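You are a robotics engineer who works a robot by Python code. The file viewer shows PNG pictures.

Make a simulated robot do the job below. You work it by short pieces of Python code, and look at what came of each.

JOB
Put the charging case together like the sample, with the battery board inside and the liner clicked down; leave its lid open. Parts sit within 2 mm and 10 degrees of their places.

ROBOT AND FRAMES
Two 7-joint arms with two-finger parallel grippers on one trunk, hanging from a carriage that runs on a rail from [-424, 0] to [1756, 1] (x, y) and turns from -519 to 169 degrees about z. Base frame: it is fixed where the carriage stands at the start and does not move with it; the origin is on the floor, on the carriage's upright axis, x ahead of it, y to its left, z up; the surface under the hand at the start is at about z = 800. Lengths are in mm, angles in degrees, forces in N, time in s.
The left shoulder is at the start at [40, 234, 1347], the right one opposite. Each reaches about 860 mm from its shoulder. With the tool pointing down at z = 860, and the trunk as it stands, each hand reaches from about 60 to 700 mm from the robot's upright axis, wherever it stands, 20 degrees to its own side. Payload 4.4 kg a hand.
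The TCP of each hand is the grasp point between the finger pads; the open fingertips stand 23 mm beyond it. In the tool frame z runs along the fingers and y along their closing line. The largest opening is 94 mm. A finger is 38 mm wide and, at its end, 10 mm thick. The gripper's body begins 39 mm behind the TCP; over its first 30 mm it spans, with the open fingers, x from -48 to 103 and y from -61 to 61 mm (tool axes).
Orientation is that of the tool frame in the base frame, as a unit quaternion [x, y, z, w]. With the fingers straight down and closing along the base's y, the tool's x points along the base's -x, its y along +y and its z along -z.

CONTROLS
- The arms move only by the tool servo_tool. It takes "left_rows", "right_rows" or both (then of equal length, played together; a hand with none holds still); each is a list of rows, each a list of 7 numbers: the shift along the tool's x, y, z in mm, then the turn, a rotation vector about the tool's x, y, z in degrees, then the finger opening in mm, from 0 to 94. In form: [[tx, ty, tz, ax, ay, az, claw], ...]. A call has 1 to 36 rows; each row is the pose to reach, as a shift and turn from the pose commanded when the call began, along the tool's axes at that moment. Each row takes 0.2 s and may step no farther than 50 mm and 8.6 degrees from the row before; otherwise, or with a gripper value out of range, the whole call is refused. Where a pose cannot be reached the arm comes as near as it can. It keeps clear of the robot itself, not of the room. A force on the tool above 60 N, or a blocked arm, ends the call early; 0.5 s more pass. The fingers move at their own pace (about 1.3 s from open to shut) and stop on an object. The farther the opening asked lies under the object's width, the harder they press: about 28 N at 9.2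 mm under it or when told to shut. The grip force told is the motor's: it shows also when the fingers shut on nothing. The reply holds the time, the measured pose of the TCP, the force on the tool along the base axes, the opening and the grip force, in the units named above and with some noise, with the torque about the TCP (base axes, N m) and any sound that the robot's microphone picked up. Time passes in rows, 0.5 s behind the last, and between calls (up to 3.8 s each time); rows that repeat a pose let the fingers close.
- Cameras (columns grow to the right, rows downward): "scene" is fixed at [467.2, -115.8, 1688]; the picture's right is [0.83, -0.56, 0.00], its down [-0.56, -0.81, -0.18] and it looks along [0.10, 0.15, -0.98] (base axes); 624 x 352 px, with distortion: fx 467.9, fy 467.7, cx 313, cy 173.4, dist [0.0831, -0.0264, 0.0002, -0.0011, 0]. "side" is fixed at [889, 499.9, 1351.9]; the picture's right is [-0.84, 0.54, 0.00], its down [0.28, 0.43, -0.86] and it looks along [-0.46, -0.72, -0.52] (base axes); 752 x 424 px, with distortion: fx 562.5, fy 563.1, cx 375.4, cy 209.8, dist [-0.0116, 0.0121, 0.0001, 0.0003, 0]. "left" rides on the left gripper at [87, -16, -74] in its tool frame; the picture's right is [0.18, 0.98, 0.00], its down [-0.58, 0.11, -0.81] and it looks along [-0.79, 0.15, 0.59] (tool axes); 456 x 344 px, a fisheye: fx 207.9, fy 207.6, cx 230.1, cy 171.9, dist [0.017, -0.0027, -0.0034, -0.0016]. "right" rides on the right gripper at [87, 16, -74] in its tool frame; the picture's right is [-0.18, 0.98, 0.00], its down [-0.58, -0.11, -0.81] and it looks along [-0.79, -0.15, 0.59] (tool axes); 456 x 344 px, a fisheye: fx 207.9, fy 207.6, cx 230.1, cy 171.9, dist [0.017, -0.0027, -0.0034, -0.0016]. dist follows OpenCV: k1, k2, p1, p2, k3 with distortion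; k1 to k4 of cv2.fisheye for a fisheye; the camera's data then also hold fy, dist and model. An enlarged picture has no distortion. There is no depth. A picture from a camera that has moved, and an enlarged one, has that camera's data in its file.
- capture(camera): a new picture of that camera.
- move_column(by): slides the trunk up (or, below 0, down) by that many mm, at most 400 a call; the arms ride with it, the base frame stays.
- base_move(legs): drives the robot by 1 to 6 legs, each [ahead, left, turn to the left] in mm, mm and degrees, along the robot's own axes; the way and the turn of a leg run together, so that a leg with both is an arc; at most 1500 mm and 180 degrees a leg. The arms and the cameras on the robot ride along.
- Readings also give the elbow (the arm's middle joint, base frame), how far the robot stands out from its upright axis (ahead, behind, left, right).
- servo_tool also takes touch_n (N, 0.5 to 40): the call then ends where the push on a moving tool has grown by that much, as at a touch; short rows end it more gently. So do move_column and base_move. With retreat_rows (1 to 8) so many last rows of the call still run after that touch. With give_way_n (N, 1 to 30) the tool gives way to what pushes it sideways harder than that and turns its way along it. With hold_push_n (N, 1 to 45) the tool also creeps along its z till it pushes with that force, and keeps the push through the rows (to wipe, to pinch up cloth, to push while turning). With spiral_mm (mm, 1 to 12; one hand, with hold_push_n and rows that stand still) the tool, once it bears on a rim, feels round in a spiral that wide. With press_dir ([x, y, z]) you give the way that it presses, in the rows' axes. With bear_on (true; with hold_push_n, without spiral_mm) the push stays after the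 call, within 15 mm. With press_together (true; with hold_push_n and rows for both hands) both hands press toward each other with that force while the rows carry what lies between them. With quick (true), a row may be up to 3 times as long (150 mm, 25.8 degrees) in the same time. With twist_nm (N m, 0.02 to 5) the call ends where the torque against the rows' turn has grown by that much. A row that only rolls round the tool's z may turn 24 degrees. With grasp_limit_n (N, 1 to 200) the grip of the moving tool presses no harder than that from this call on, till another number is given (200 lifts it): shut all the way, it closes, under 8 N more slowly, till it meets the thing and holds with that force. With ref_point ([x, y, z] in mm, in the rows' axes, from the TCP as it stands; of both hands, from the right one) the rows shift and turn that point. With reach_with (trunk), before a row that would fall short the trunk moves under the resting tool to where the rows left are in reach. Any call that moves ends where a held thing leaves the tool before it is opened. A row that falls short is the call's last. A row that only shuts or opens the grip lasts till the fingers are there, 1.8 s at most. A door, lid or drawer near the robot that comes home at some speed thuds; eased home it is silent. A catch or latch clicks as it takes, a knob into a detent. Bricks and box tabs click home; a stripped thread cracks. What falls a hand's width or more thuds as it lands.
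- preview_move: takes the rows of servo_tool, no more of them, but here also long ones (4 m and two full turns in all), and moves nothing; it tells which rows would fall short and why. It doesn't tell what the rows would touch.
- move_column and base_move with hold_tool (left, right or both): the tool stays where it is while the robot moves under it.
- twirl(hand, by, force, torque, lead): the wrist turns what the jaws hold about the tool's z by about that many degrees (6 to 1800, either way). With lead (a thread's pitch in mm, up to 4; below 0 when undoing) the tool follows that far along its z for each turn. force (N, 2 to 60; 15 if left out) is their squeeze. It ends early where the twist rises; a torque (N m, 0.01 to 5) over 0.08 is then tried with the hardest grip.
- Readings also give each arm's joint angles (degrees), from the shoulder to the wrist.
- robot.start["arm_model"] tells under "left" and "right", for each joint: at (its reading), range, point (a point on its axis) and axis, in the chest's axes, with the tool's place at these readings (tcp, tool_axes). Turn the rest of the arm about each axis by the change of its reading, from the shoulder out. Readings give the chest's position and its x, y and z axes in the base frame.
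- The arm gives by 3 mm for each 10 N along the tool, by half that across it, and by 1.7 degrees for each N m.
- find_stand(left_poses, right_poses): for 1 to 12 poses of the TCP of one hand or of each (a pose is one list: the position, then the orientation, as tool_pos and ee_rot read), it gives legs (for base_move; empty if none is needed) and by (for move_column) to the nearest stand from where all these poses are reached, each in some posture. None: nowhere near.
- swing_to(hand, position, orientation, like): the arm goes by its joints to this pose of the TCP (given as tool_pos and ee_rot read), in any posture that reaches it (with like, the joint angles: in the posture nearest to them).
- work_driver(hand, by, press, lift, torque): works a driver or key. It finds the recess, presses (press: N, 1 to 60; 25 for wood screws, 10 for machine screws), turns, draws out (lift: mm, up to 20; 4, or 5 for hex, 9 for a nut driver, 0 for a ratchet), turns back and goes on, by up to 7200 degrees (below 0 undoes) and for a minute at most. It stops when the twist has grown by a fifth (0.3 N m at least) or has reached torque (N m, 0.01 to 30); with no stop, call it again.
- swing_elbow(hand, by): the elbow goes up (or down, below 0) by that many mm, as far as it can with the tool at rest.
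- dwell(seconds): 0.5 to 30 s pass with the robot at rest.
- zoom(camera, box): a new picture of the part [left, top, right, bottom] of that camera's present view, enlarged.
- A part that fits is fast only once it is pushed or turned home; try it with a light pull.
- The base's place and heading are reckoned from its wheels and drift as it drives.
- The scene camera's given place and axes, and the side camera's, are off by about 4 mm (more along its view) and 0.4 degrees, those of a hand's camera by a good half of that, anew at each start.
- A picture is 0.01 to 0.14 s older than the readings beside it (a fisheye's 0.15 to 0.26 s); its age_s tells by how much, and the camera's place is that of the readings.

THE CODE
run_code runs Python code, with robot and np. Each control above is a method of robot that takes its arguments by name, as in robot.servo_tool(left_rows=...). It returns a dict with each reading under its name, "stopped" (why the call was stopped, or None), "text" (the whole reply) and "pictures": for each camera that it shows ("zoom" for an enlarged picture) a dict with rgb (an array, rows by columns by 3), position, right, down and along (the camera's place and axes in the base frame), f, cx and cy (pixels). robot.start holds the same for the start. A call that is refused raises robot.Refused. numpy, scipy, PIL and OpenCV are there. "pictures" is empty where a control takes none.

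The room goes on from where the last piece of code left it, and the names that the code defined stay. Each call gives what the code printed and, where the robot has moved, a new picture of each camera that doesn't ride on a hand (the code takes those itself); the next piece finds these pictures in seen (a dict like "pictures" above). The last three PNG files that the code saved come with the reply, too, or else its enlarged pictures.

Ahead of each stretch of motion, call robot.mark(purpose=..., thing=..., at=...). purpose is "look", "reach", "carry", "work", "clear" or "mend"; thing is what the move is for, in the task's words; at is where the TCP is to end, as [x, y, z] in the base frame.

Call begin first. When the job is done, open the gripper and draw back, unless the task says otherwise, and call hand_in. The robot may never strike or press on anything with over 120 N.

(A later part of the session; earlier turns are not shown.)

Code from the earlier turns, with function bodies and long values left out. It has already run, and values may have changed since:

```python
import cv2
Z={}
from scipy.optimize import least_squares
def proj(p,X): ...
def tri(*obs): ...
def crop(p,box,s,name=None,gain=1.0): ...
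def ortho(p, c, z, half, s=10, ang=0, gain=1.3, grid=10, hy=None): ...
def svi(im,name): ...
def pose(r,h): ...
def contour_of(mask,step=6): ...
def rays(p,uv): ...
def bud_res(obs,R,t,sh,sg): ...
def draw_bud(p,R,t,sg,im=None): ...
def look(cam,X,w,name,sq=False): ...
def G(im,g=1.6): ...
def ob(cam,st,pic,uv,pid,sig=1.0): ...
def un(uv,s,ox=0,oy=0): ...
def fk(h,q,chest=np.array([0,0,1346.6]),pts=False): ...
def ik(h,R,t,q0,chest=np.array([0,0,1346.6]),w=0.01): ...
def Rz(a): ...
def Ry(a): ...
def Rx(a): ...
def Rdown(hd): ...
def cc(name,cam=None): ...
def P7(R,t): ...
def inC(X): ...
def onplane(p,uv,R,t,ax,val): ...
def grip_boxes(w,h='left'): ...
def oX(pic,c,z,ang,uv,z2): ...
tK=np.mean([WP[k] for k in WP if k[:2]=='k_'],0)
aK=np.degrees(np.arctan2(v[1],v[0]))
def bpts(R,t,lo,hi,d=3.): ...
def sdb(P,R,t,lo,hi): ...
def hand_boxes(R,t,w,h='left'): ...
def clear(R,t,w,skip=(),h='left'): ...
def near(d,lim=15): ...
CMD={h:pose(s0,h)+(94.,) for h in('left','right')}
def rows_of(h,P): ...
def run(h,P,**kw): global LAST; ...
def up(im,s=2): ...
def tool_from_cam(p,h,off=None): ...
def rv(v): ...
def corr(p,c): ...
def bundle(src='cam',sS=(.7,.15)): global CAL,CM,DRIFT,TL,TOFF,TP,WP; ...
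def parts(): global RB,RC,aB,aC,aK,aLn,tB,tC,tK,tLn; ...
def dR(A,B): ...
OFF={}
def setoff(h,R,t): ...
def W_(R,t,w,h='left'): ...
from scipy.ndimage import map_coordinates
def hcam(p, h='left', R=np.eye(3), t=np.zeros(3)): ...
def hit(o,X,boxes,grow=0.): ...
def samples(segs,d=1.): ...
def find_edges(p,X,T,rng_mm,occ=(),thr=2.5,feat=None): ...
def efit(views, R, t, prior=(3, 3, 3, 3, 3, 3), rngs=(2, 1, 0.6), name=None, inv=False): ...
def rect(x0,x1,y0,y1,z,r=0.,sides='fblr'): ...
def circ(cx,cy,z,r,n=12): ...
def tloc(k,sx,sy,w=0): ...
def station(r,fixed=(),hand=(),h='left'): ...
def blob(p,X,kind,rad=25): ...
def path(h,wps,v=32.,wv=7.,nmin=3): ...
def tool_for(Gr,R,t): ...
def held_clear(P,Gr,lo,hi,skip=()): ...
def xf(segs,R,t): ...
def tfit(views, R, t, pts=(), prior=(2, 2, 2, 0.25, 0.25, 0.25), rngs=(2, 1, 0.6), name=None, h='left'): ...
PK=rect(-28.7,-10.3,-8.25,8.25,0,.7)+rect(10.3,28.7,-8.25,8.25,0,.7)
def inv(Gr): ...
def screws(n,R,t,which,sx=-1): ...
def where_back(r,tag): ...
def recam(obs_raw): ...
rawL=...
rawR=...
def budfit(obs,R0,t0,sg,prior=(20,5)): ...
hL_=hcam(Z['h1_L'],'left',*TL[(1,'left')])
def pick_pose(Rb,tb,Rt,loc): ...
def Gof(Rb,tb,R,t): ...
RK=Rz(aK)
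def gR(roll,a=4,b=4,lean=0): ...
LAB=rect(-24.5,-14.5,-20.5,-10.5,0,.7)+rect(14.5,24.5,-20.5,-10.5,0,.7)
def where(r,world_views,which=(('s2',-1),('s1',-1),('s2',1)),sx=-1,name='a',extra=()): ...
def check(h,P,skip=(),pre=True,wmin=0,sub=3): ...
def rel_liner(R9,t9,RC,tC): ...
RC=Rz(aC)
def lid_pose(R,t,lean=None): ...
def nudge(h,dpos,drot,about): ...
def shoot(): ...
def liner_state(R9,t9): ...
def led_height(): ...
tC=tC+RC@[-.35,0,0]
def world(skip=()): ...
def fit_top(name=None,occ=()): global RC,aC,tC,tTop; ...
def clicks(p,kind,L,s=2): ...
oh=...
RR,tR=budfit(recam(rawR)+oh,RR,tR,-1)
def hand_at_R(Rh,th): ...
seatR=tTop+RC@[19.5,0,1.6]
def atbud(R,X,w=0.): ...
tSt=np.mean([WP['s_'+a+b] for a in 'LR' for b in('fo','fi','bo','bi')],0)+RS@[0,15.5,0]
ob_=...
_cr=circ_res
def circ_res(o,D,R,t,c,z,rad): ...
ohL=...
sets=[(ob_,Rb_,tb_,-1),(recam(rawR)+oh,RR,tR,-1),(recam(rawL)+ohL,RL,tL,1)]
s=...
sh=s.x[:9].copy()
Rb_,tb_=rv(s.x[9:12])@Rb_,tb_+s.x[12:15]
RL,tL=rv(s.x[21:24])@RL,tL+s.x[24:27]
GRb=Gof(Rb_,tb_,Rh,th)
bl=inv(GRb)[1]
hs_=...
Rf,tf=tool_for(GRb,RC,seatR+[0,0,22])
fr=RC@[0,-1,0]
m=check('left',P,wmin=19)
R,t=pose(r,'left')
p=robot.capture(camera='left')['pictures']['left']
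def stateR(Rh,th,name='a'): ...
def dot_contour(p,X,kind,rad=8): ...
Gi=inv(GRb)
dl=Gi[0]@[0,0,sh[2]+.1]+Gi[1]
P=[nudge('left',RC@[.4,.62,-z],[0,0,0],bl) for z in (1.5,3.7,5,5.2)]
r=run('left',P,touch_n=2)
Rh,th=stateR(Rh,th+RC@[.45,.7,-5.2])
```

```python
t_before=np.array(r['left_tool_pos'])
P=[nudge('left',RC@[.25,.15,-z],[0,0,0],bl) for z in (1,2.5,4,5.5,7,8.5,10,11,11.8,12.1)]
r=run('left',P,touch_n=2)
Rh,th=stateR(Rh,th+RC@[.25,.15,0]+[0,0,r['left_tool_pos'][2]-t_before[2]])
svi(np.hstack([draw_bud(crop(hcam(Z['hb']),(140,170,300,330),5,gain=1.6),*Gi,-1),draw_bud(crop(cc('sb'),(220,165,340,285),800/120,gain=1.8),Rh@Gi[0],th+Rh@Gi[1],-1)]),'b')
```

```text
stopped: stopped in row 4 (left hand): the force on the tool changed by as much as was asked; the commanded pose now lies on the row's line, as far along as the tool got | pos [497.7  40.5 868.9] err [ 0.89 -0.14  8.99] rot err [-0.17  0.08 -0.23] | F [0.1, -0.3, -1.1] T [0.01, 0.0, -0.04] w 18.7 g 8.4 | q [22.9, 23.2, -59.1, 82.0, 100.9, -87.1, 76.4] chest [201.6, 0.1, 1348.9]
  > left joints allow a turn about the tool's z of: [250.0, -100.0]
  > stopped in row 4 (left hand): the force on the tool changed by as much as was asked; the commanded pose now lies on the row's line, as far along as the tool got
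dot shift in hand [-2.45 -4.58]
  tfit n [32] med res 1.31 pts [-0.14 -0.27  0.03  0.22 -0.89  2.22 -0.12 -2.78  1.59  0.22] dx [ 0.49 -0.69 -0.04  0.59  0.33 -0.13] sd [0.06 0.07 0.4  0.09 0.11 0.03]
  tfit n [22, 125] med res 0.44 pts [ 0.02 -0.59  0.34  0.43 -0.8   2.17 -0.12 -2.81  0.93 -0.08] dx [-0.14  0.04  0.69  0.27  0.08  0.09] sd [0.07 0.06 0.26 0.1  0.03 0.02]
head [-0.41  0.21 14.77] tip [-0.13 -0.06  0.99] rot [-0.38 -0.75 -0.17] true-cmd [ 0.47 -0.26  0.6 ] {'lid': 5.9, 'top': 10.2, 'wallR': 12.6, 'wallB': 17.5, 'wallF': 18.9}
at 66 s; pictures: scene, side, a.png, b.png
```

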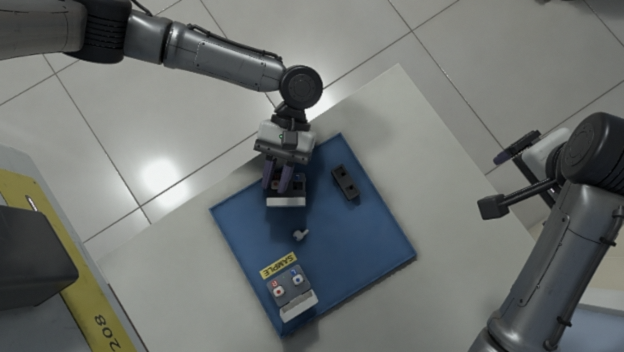

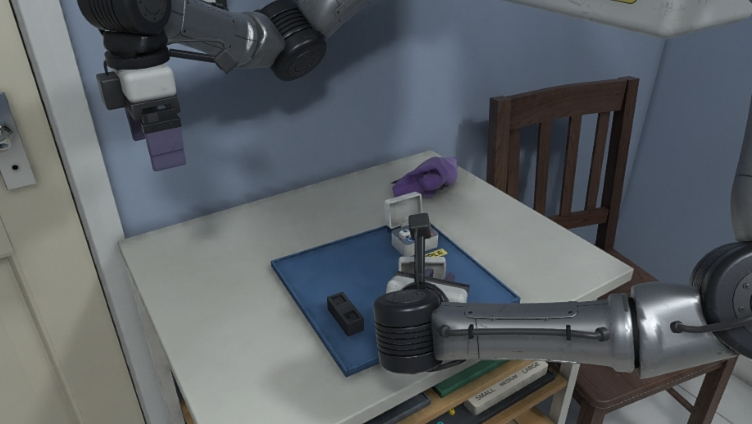

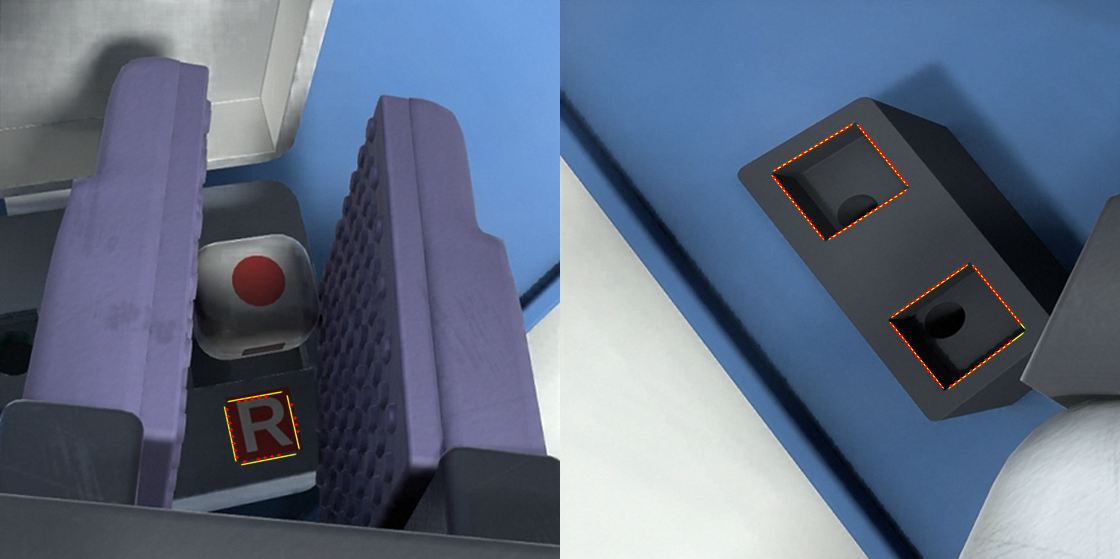

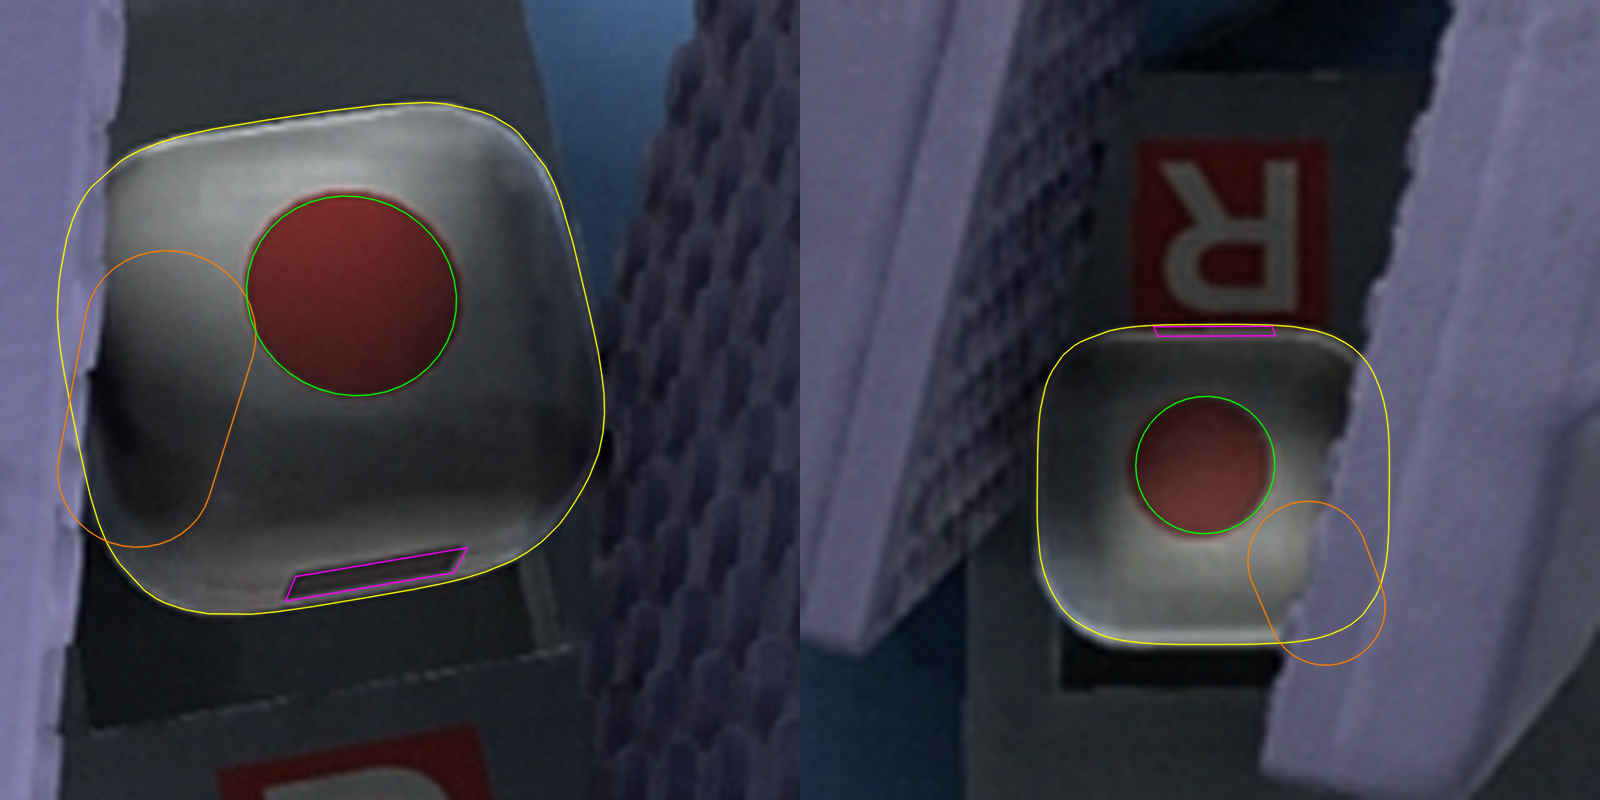

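```python
Rr_=Rf.copy(); pts=[('hs',blob(hcam(Z['hs'],'left',Rh,th),WP[k],c,16),WP[k]) for k,c in [('s_L','b'),('s_R','r')]]+[('sb',dot_contour(cc('sb'),th+Rh@dl,'r').mean(0),dl)]
occ=hand_boxes(Rh,th,19)[:-1]+[(Rh@Gi[0],th+Rh@Gi[1],(-9,-8,-6),(9,8,6))]
def show(Rh,th):
    Ro=Rh@Gi[0]; to=th+Rh@Gi[1]; print('head',RC.T@(to-seatR),'tip',RC.T@(to+Ro@[-4.5,3.4,-20.4]-tTop)-[15,3.55,-5.1],'rot',RC.T@dR(Ro,RC))
RP=[PK[4],PK[7]]+rect(-33,33,-24,24,0,5,'b')
for V in ([('hk',xf(PK,RK,tK),occ)],[('hb',xf(LAB[4:]+RP,RC,tTop),occ),('hk',xf(PK,RK,tK),occ)]):
    Ra,ta=tfit(V,Rr_,th+Rh@bl-Rr_@bl,pts,rngs=(1.5,1,.7),prior=(2,2,2,.5,.5,.5),name='a'); show(Ra,ta)
q=crop(cc('sb'),(100,0,560,350),3,gain=1.6); im=q['rgb'].copy()
for k,sx,sy in [('s1',1,-1),('s2',1,-1),('pad',1,1),('pad',1,-1)]: cv2.circle(im,tuple(np.round(proj(q,Ra@tloc(k,sx,sy,18.7)+ta)[0]).astype(int)),3,(255,255,0),1)
svi(im,'b')
efit([(cc('sb'),PK+LAB,hand_boxes(Rh,th,19)+occ[-1:])],RC,tTop,prior=(2,2,.01,.01,.01,2),rngs=(.8,.5));
```

```text
tfit n [114] med res 0.18 pts [-0.12 -0.08  0.09  0.08  0.1  -0.03] dx [-0.12  0.17 -0.97  0.22  0.15 -0.11] sd [0.14 0.12 0.47 0.19 0.07 0.04]
head [-0.11  0.09 13.79] tip [-0.02 -0.09  0.06] rot [-0.1  -0.25 -0.11]
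  tfit n [63, 108] med res 0.19 pts [-0.08  0.11 -0.1  -0.13  0.61 -0.25] dx [ 0.08  0.4  -2.   -0.19  0.07 -0.17] sd [0.1  0.07 0.2  0.09 0.06 0.03]
head [-0.24 -0.11 12.8 ] tip [-0.24 -0.17 -0.88] rot [ 0.2   0.05 -0.17]
  efit n [123] med res 0.31 dx [-0.14 -0.07  0.    0.   -0.   -0.05] sd [0.05 0.04 0.01 0.01 0.01 0.11]
at 66 s; pictures: a.png, b.png
```

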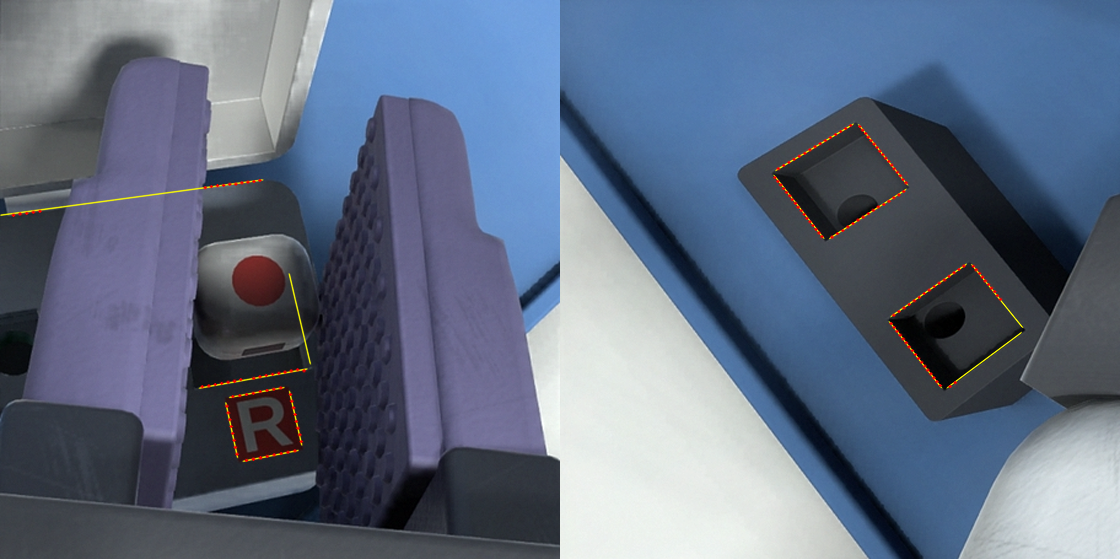

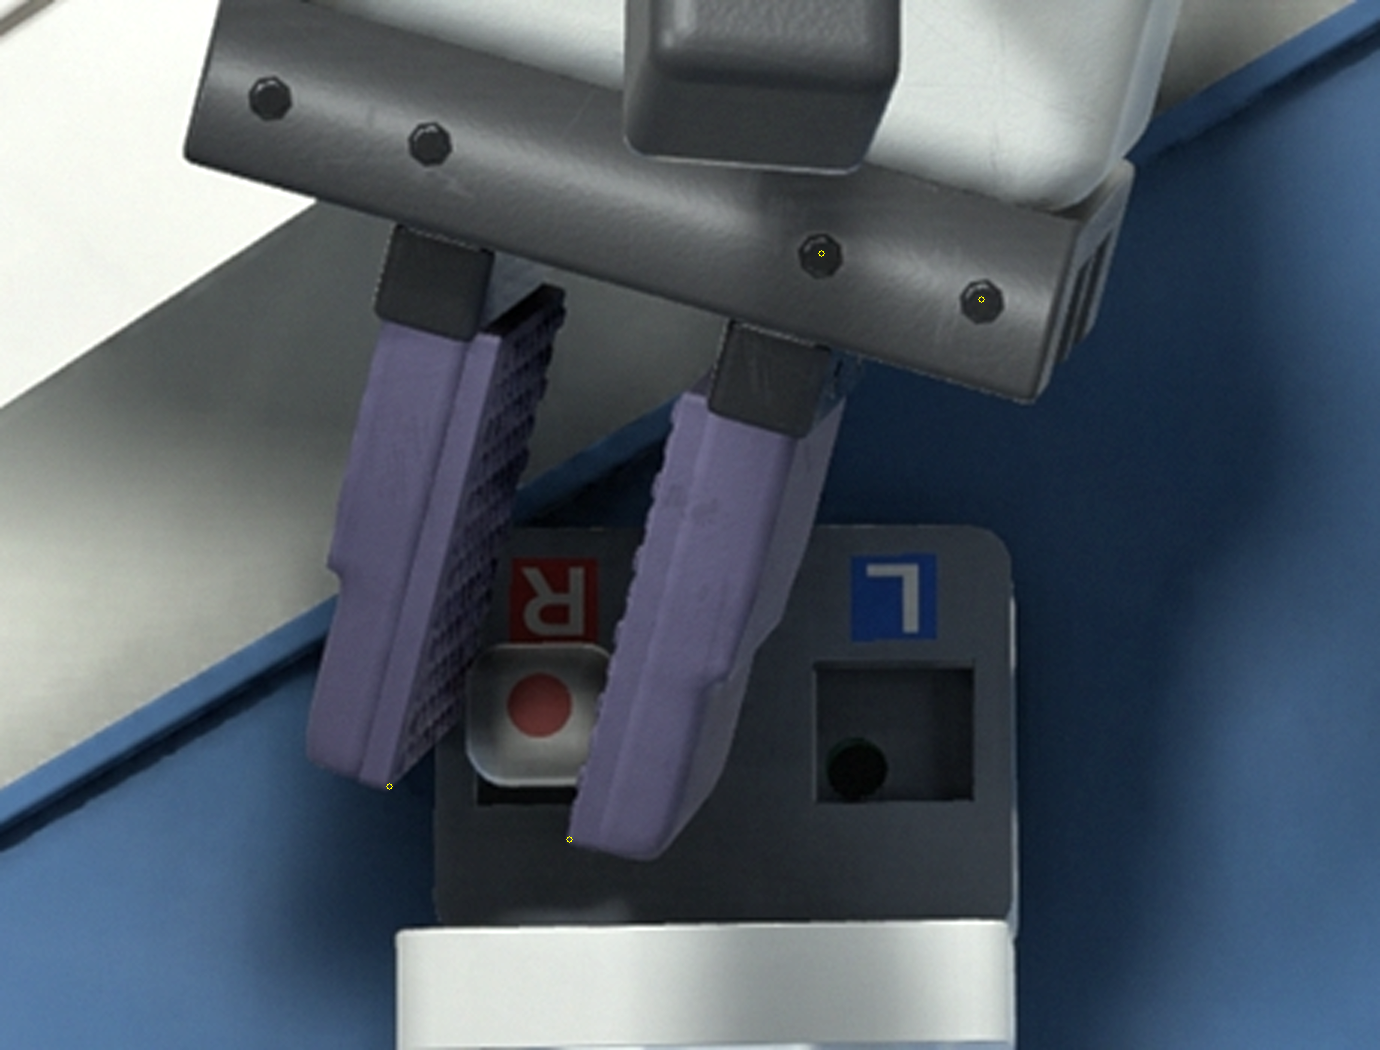

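```python
def dark_screws(n,R,t,which,sx=1):
    p=cc(n); out=[]; im=cv2.GaussianBlur(p['rgb'].astype(np.float32).mean(2),(0,0),.7); a=np.linspace(0,2*np.pi,24,endpoint=False); D=np.array([(i,j) for i in np.arange(-7,7.1,.25) for j in np.arange(-7,7.1,.25)])
    for k,sy in which:
        X=tloc(k,sx,sy); c=proj(p,R@X+t)[0]; ring=lambda rad: proj(p,(X+np.c_[0*a,np.cos(a),np.sin(a)]*rad)@R.T+t)
        v=lambda rr: map_coordinates(im,[rr[None,:,1]+D[:,1:2],rr[None,:,0]+D[:,0:1]],order=1).mean(1)
        out.append((n,c+D[(v(ring(2.9))-v(ring(2.1))).argmax()],X))
    return out
def stateR(Rh,th):
    look('left',th+Rh@bl,110,'hb',True); look('scene',seatR+RC@[-8,-22,0],116,'sb'); look('left',WP['s_led'],70,'hs',True); look('left',tK,80,'hk',True)
    for rg in [(1.5,1),(.7,.5)]:
        occ=hand_boxes(Rh,th,19)[:-1]+[(Rh@Gi[0],th+Rh@Gi[1],(-9,-8,-6),(9,8,6))]
        pts=[('hs',blob(hcam(Z['hs'],'left',Rh,th),WP[k],c,16),WP[k]) for k,c in [('s_L','b'),('s_R','r')]]+dark_screws('sb',Rh,th,(('s2',-1),('s1',-1),('s1',1),('s2',1)))
        Rh,th=tfit([('hb',xf(LAB[4:]+RP,RC,tTop),occ),('hk',xf(PK,RK,tK),occ)],Rh,th,pts,rngs=rg,name='a')
    show(Rh,th); print(near(clear(Rh,th,19),12),'dot in hand',dot_contour(hcam(Z['hb']),dl,'r').mean(0)-proj(hcam(Z['hb']),dl)[0])
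    svi(np.hstack([draw_bud(crop(hcam(Z['hb']),(140,170,300,330),5,gain=1.6),*Gi,-1),draw_bud(crop(cc('sb'),(220,165,340,285),800/120,gain=1.8),Rh@Gi[0],th+Rh@Gi[1],-1)]),'b'); return Rh,th
Rh,th=Ra,ta; t_before=np.array(r['left_tool_pos'])
P=[nudge('left',RC@[.1,.1,-z],[0,0,0],bl) for z in (.5,1.3,2.1,3,4,5,6,7,7.8,8.2)]
r=run('left',P,touch_n=3)
Rh,th=stateR(Rh,th+[0,0,r['left_tool_pos'][2]-t_before[2]])
```

```text
stopped: None | pos [498.1  40.9 860. ] err [ 0.54  0.43 -0.7 ] rot err [-0.25  0.05 -0.17] | F [0.3, 0.3, -0.2] T [-0.01, 0.0, -0.02] w 18.7 g 7.9 | q [22.8, 22.7, -59.2, 80.3, 100.6, -87.1, 75.1] chest [201.7, 0.1, 1348.9]
  > left joints allow a turn about the tool's z of: [240.0, -100.0]
  tfit n [46, 128] med res 0.41 pts [ 0.15 -0.12  0.36 -0.3  -0.06 -0.6  -0.22 -0.39  0.14 -0.23  0.22 -0.27] dx [-0.13 -0.19  2.22  0.11 -0.01  0.02] sd [0.04 0.04 0.17 0.07 0.03 0.02]
  tfit n [44, 128] med res 0.27 pts [ 0.12 -0.11  0.33 -0.27  0.04 -0.51 -0.22 -0.27  0.02 -0.29  0.26 -0.29] dx [ 0.    0.    0.06  0.02  0.   -0.  ] sd [0.04 0.04 0.16 0.07 0.03 0.02]
head [-0.22  0.08  6.17] tip [-0.2  -0.03 -7.52] rot [ 0.09 -0.02 -0.15]
{'top': 1.7, 'wallR': 3.9, 'lid': 5.9, 'wallF': 10.6} dot in hand [-0.19 -0.6 ]
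at 68 s; pictures: scene, side, a.png, b.png
```

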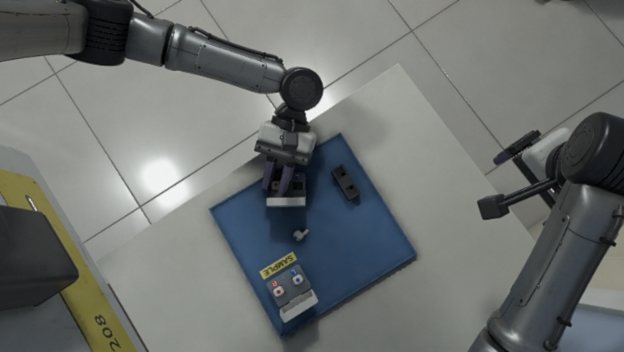

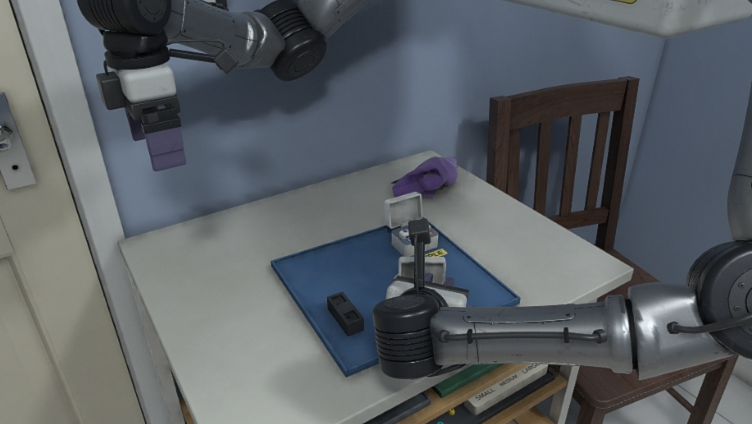

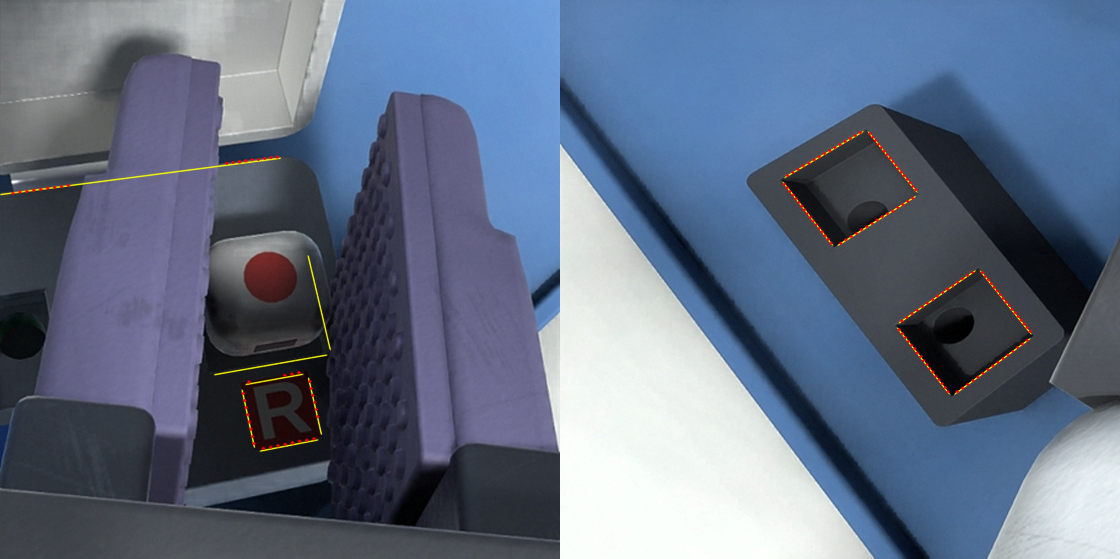

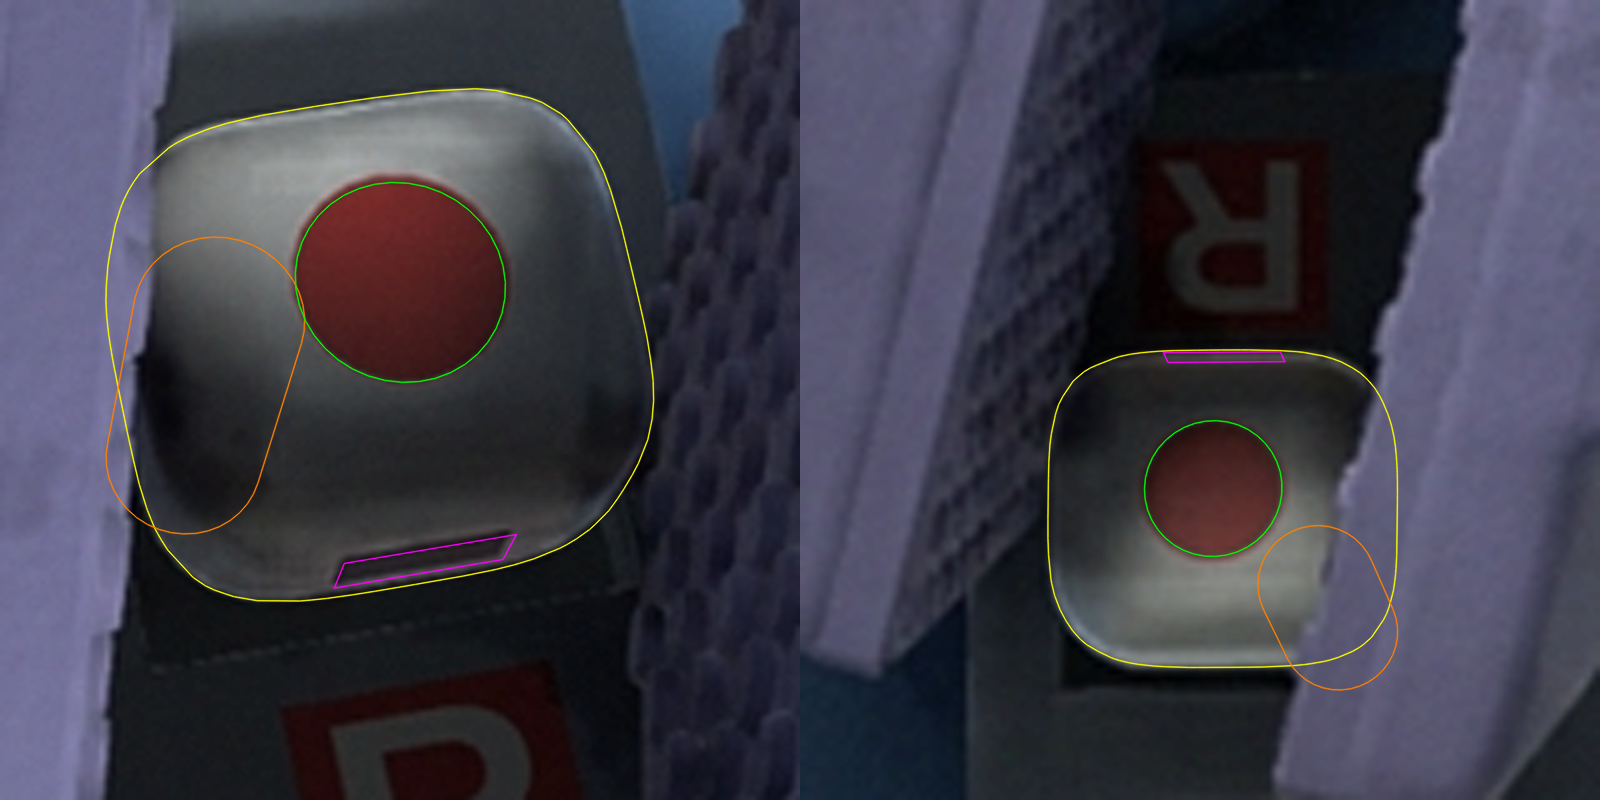

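```python
a=nudge('left',RC@[.1,0,-1],[0,0,0],bl)
robot.mark(purpose='clear',thing='right earbud (R)',at=[float(x) for x in a[1]])
r=run('left',[a,a[:2]+(25.,)])
look('left',th+Rh@bl,80,'hb',True); look('scene',seatR,104,'sb')
svi(up(G(Z['hb']['rgb'],1.6)),'a'); svi(draw_bud(crop(cc('sb'),(230,90,500,290),4,gain=1.8),RC,seatR,-1),'b')
```

```text
stopped: None | pos [498.3  40.7 859.5] err [ 0.82  0.17 -0.2 ] rot err [-0.29  0.14 -0.19] | F [-0.5, 0.1, 2.9] T [0.04, 0.03, -0.01] w 24.9 g 0.0 | q [22.8, 22.6, -59.2, 80.1, 100.7, -87.2, 75.0] chest [201.7, 0.1, 1348.9]
  > left joints allow a turn about the tool's z of: [240.0, -100.0]
at 69 s; pictures: scene, side, a.png, b.png
```

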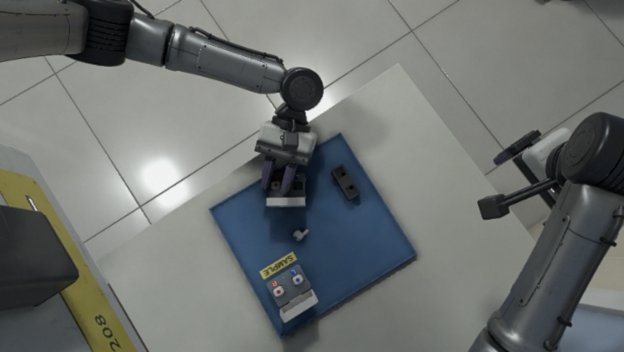

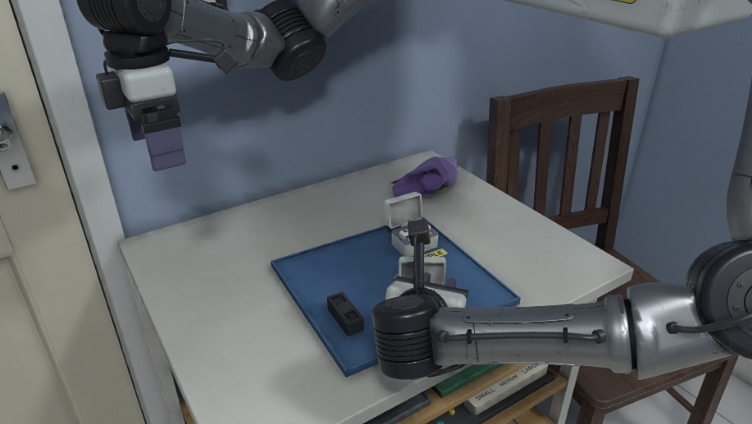

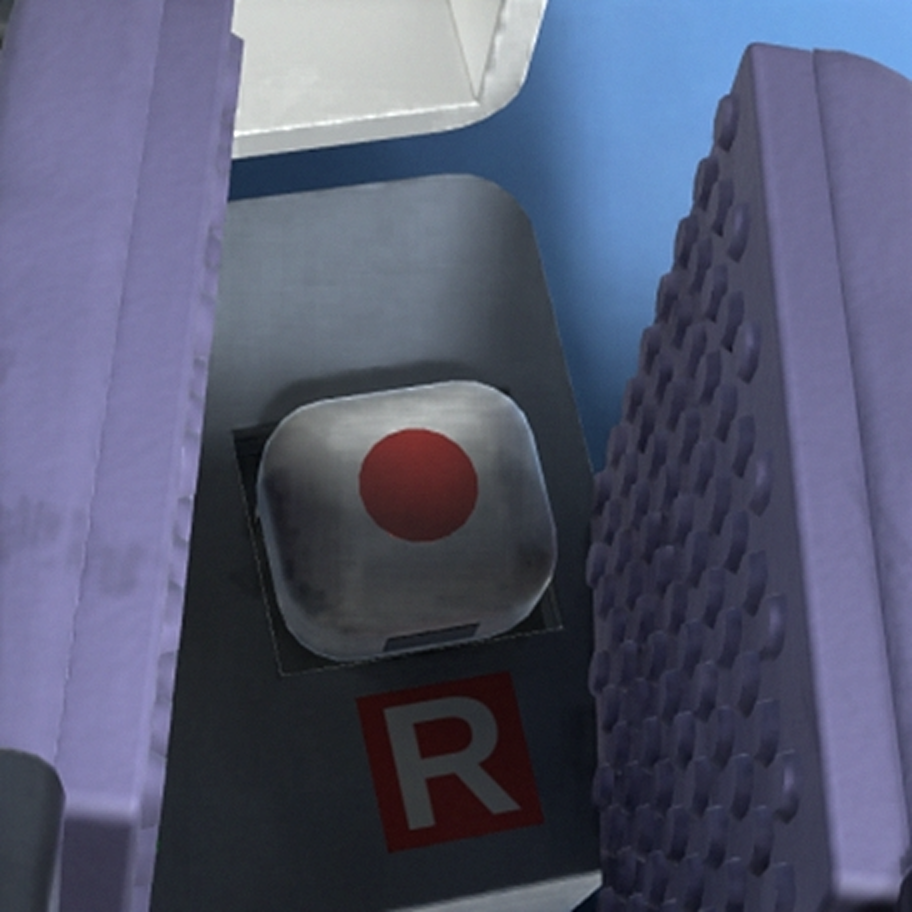

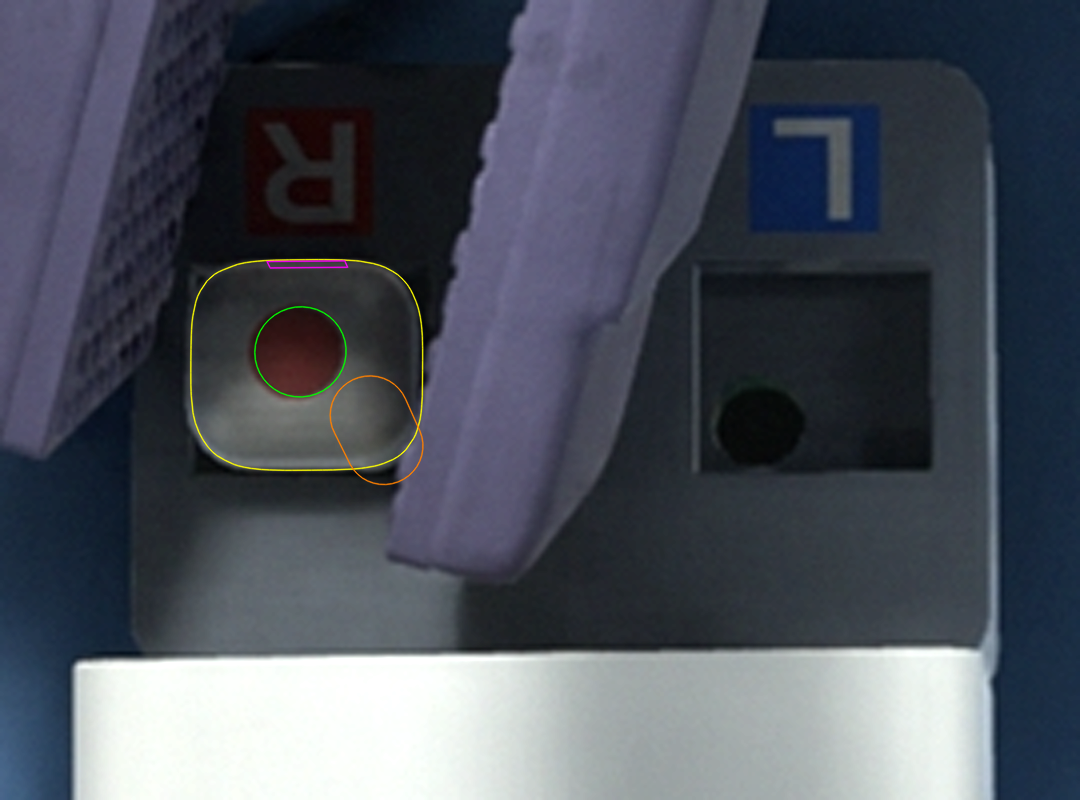

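```python
_w2=world
def world(skip=()):
    W=_w2(skip)
    if 'inR' not in skip: W['inR']=(RC,seatR,(-8.8,-7.9,-2),(8.8,7.9,6.6))
    return W
tT=np.array([360.4,72.4,806.6]); tS=tSt-[0,0,2.3]; RK=Rz(aK); seatK=tK+RK@[-19.5,0,1.5]
def gL(phi,a,b,flip=False):
    if not flip: Rt=RL@Rdown(270)@Ry(phi); loc=(19-a,0,23-b)
    else: Rt=RL@Rdown(90)@Ry(-phi); loc=(-19+a,0,23-b)
    return pick_pose(RL,tL,Rt,loc)
for flip in(False,True):
    for phi in (26,22,19,16,12,8):
        R,t=gL(phi,5,3.5,flip); Gr=Gof(RL,tL,R,t); Rp,tp_=tool_for(Gr,RK,seatK+[0,0,12])
        print(flip,phi,'lean',round(np.degrees(np.arccos(-R[2,2]))),near(clear(R,t,25,('budL',)),14),'| stand',near(clear(Rp,tp_,18,('budL',)),14))
svi(np.vstack([ortho(cc('s_liner'),tK,tK[2],40,ang=aK,hy=20,gain=3.),ortho(cc('d_liner'),tK,tK[2],40,ang=aK,hy=20,gain=3.),ortho(hcam(Z['hk'],'left',Rh,th),tK,tK[2],40,ang=aK,hy=20,gain=3.)]),'a')
```

```text
False 26 lean 38 {'mat': 2.4, 'table': 8.5, 'sbuds': 11.9} | stand {'block': 3.2}
False 22 lean 42 {'mat': 2.3, 'table': 8.4, 'sbuds': 8.6, 'rimN': 11.9} | stand {'block': 4.3}
False 19 lean 45 {'mat': 2.2, 'rimN': 5.5, 'sbuds': 6.1, 'table': 8.3, 'sample': 13.1} | stand {'block': 5.2}
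False 16 lean 48 {'rimN': -0.8, 'mat': 2.1, 'sbuds': 3.6, 'table': 4.7, 'sample': 11.4} | stand {'block': 6.0}
False 12 lean 52 {'rimN': -5.7, 'table': -5.3, 'mat': -2.8, 'sbuds': 1.7, 'sample': 7.7} | stand {'block': 7.1}
False 8 lean 56 {'table': -15.2, 'rimN': -4.6, 'mat': -1.7, 'sbuds': 0.2, 'sample': 3.9} | stand {'block': 8.1}
True 26 lean 38 {'mat': 2.4, 'table': 8.5, 'sbuds': 11.9} | stand {'block': 3.2}
True 22 lean 42 {'mat': 2.3, 'table': 8.4, 'sbuds': 8.6} | stand {'block': 4.3}
True 19 lean 45 {'mat': 2.2, 'sbuds': 6.1, 'table': 8.3, 'sample': 13.1} | stand {'block': 5.2}
True 16 lean 48 {'mat': 2.1, 'sbuds': 3.6, 'table': 8.2, 'sample': 11.4} | stand {'block': 6.0}
True 12 lean 52 {'sbuds': 1.7, 'mat': 2.1, 'sample': 7.7, 'table': 8.2} | stand {'block': 7.1}
True 8 lean 56 {'sbuds': 0.2, 'mat': 2.1, 'sample': 3.9, 'table': 8.2} | stand {'block': 8.1}
at 69 s; pictures: a.png
```

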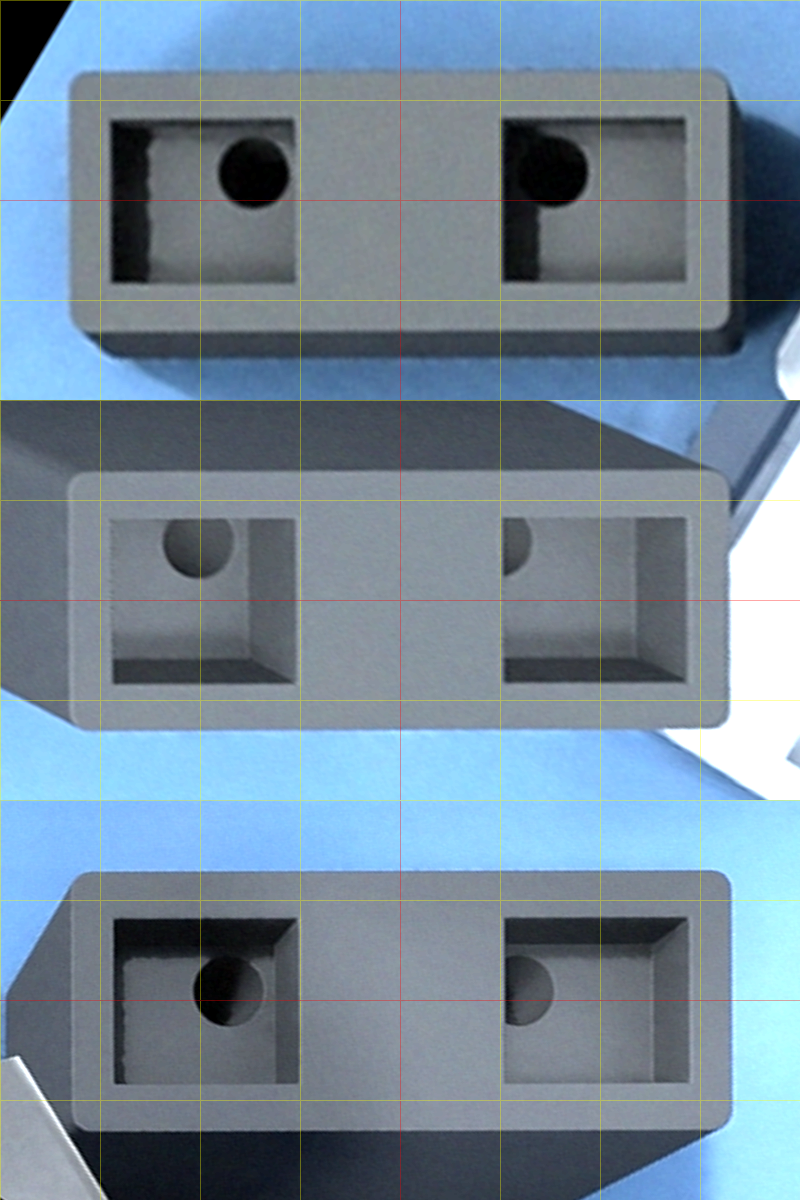

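```python
Rg,tg=gL(20,5,3.7); R,t,_=CMD['left']; OFF['left']=(np.eye(3),np.array([0,0,1.]))
def attip(R,X,w): return (R,np.array(X,float)-R@[0,0,23],w)
upv=np.array([-.35,-.05,.94])
P=path('left',[(R,t+fr*4+[0,0,14],25),attip(Rdown(208)@Ry(40),[465,52,885],26),attip(Rdown(196)@Ry(0),[425,-5,890],26),W_(Rdown(190)@Ry(-36),tg+upv*48+[0,4,0],26),W_(Rg,tg+upv*16,26)],v=22,wv=8)
m=check('left',P,skip=('top','wallR','wallF'))
```

```text
19 rows; max step 20.2 clear {'lid': 0.7, 'inR': 1.7, 'budL': 4.8, 'wallB': 13.2, 'sample': 17.8, 'mat': 18.1, 'sbuds': 22.4, 'wallL': 23.8, 'rimN': 24.1, 'table': 24.2}
every row is in reach
at 69 s; pictures: scene, side
```

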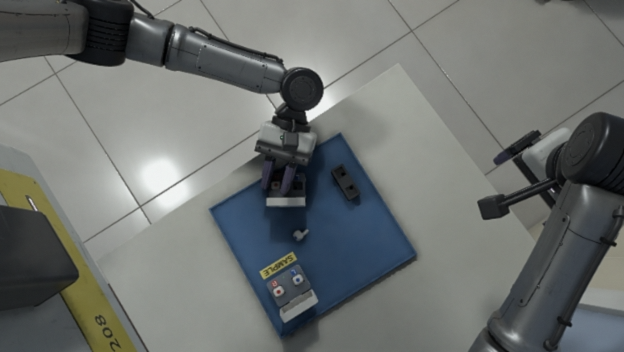

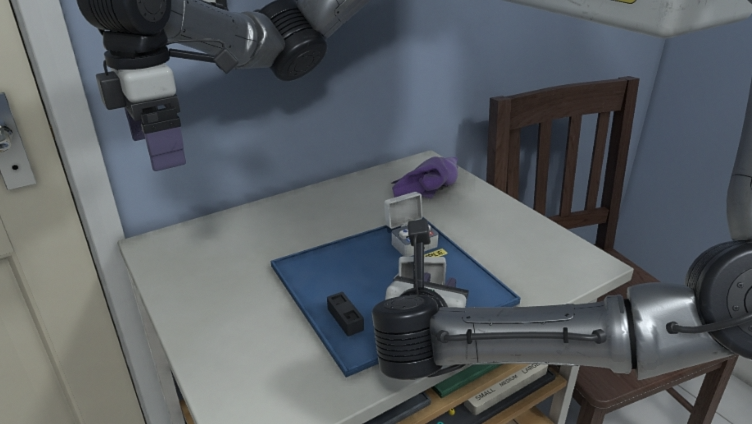

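```python
bk=-np.r_[R[:2,2],0]
P=path('left',[(R,t+bk*7+[0,0,14],25),attip(Rdown(208)@Ry(42),[480,52,894],26),attip(Rdown(196)@Ry(0),[435,-10,903],26),W_(Rdown(190)@Ry(-36),tg+upv*46+[0,3,0],26),W_(Rg,tg+upv*15,26)],v=22,wv=8)
print([round(clear(*p)['lid']) for p in P]); m=check('left',P,skip=('top','wallR','wallF')); assert m['lid']>4.5 and min(clear(*p)['lid'] for p in P[2:])>10
robot.mark(purpose='reach',thing='left earbud (L)',at=[float(x) for x in tg])
r=run('left',P); R,t=pose(r,'left')
look('scene',tC,104,'sC'); look('side',tC,126,'dC'); look('left',tL,100,'hb',True); look('side',tL+[-25,0,35],150,'dd'); look('scene',tL+[-12,0,10],104,'sb'); p=robot.capture(camera='left')['pictures']['left']
svi(np.hstack([up(G(Z['hb']['rgb'],1.2)),np.pad(up(p['rgb']),((0,224),(0,0),(0,0)))]),'a'); svi(up(G(Z['dd']['rgb'],1.2)),'b'); svi(up(G(Z['sb']['rgb'],1.5)),'c')
```

```text
[8, 13, 19, 25, 28, 27, 20, 14, 15, 21, 22, 21, 20, 21, 23, 21, 20, 19, 18]
19 rows; max step 21.9 clear {'inR': 1.3, 'budL': 4.4, 'lid': 5.8, 'wallB': 13.5, 'mat': 17.2, 'sample': 17.5, 'sbuds': 21.4, 'rimN': 23.1, 'table': 23.3, 'wallL': 23.3}
every row is in reach
stopped: None | pos [461.4 -65.4 853.9] err [-1.7  -0.33  0.17] rot err [-0.06  0.19 -0.11] | F [-0.5, 0.0, -0.1] T [0.02, -0.02, -0.04] w 24.9 g 0.1 | q [37.6, 1.8, -113.4, 98.6, -3.6, -104.7, 118.6] chest [201.6, 0.0, 1349.1]
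  > left joints allow a turn about the tool's z of: [330.0, -110.0]
at 73 s; pictures: scene, side, a.png, b.png, c.png
```

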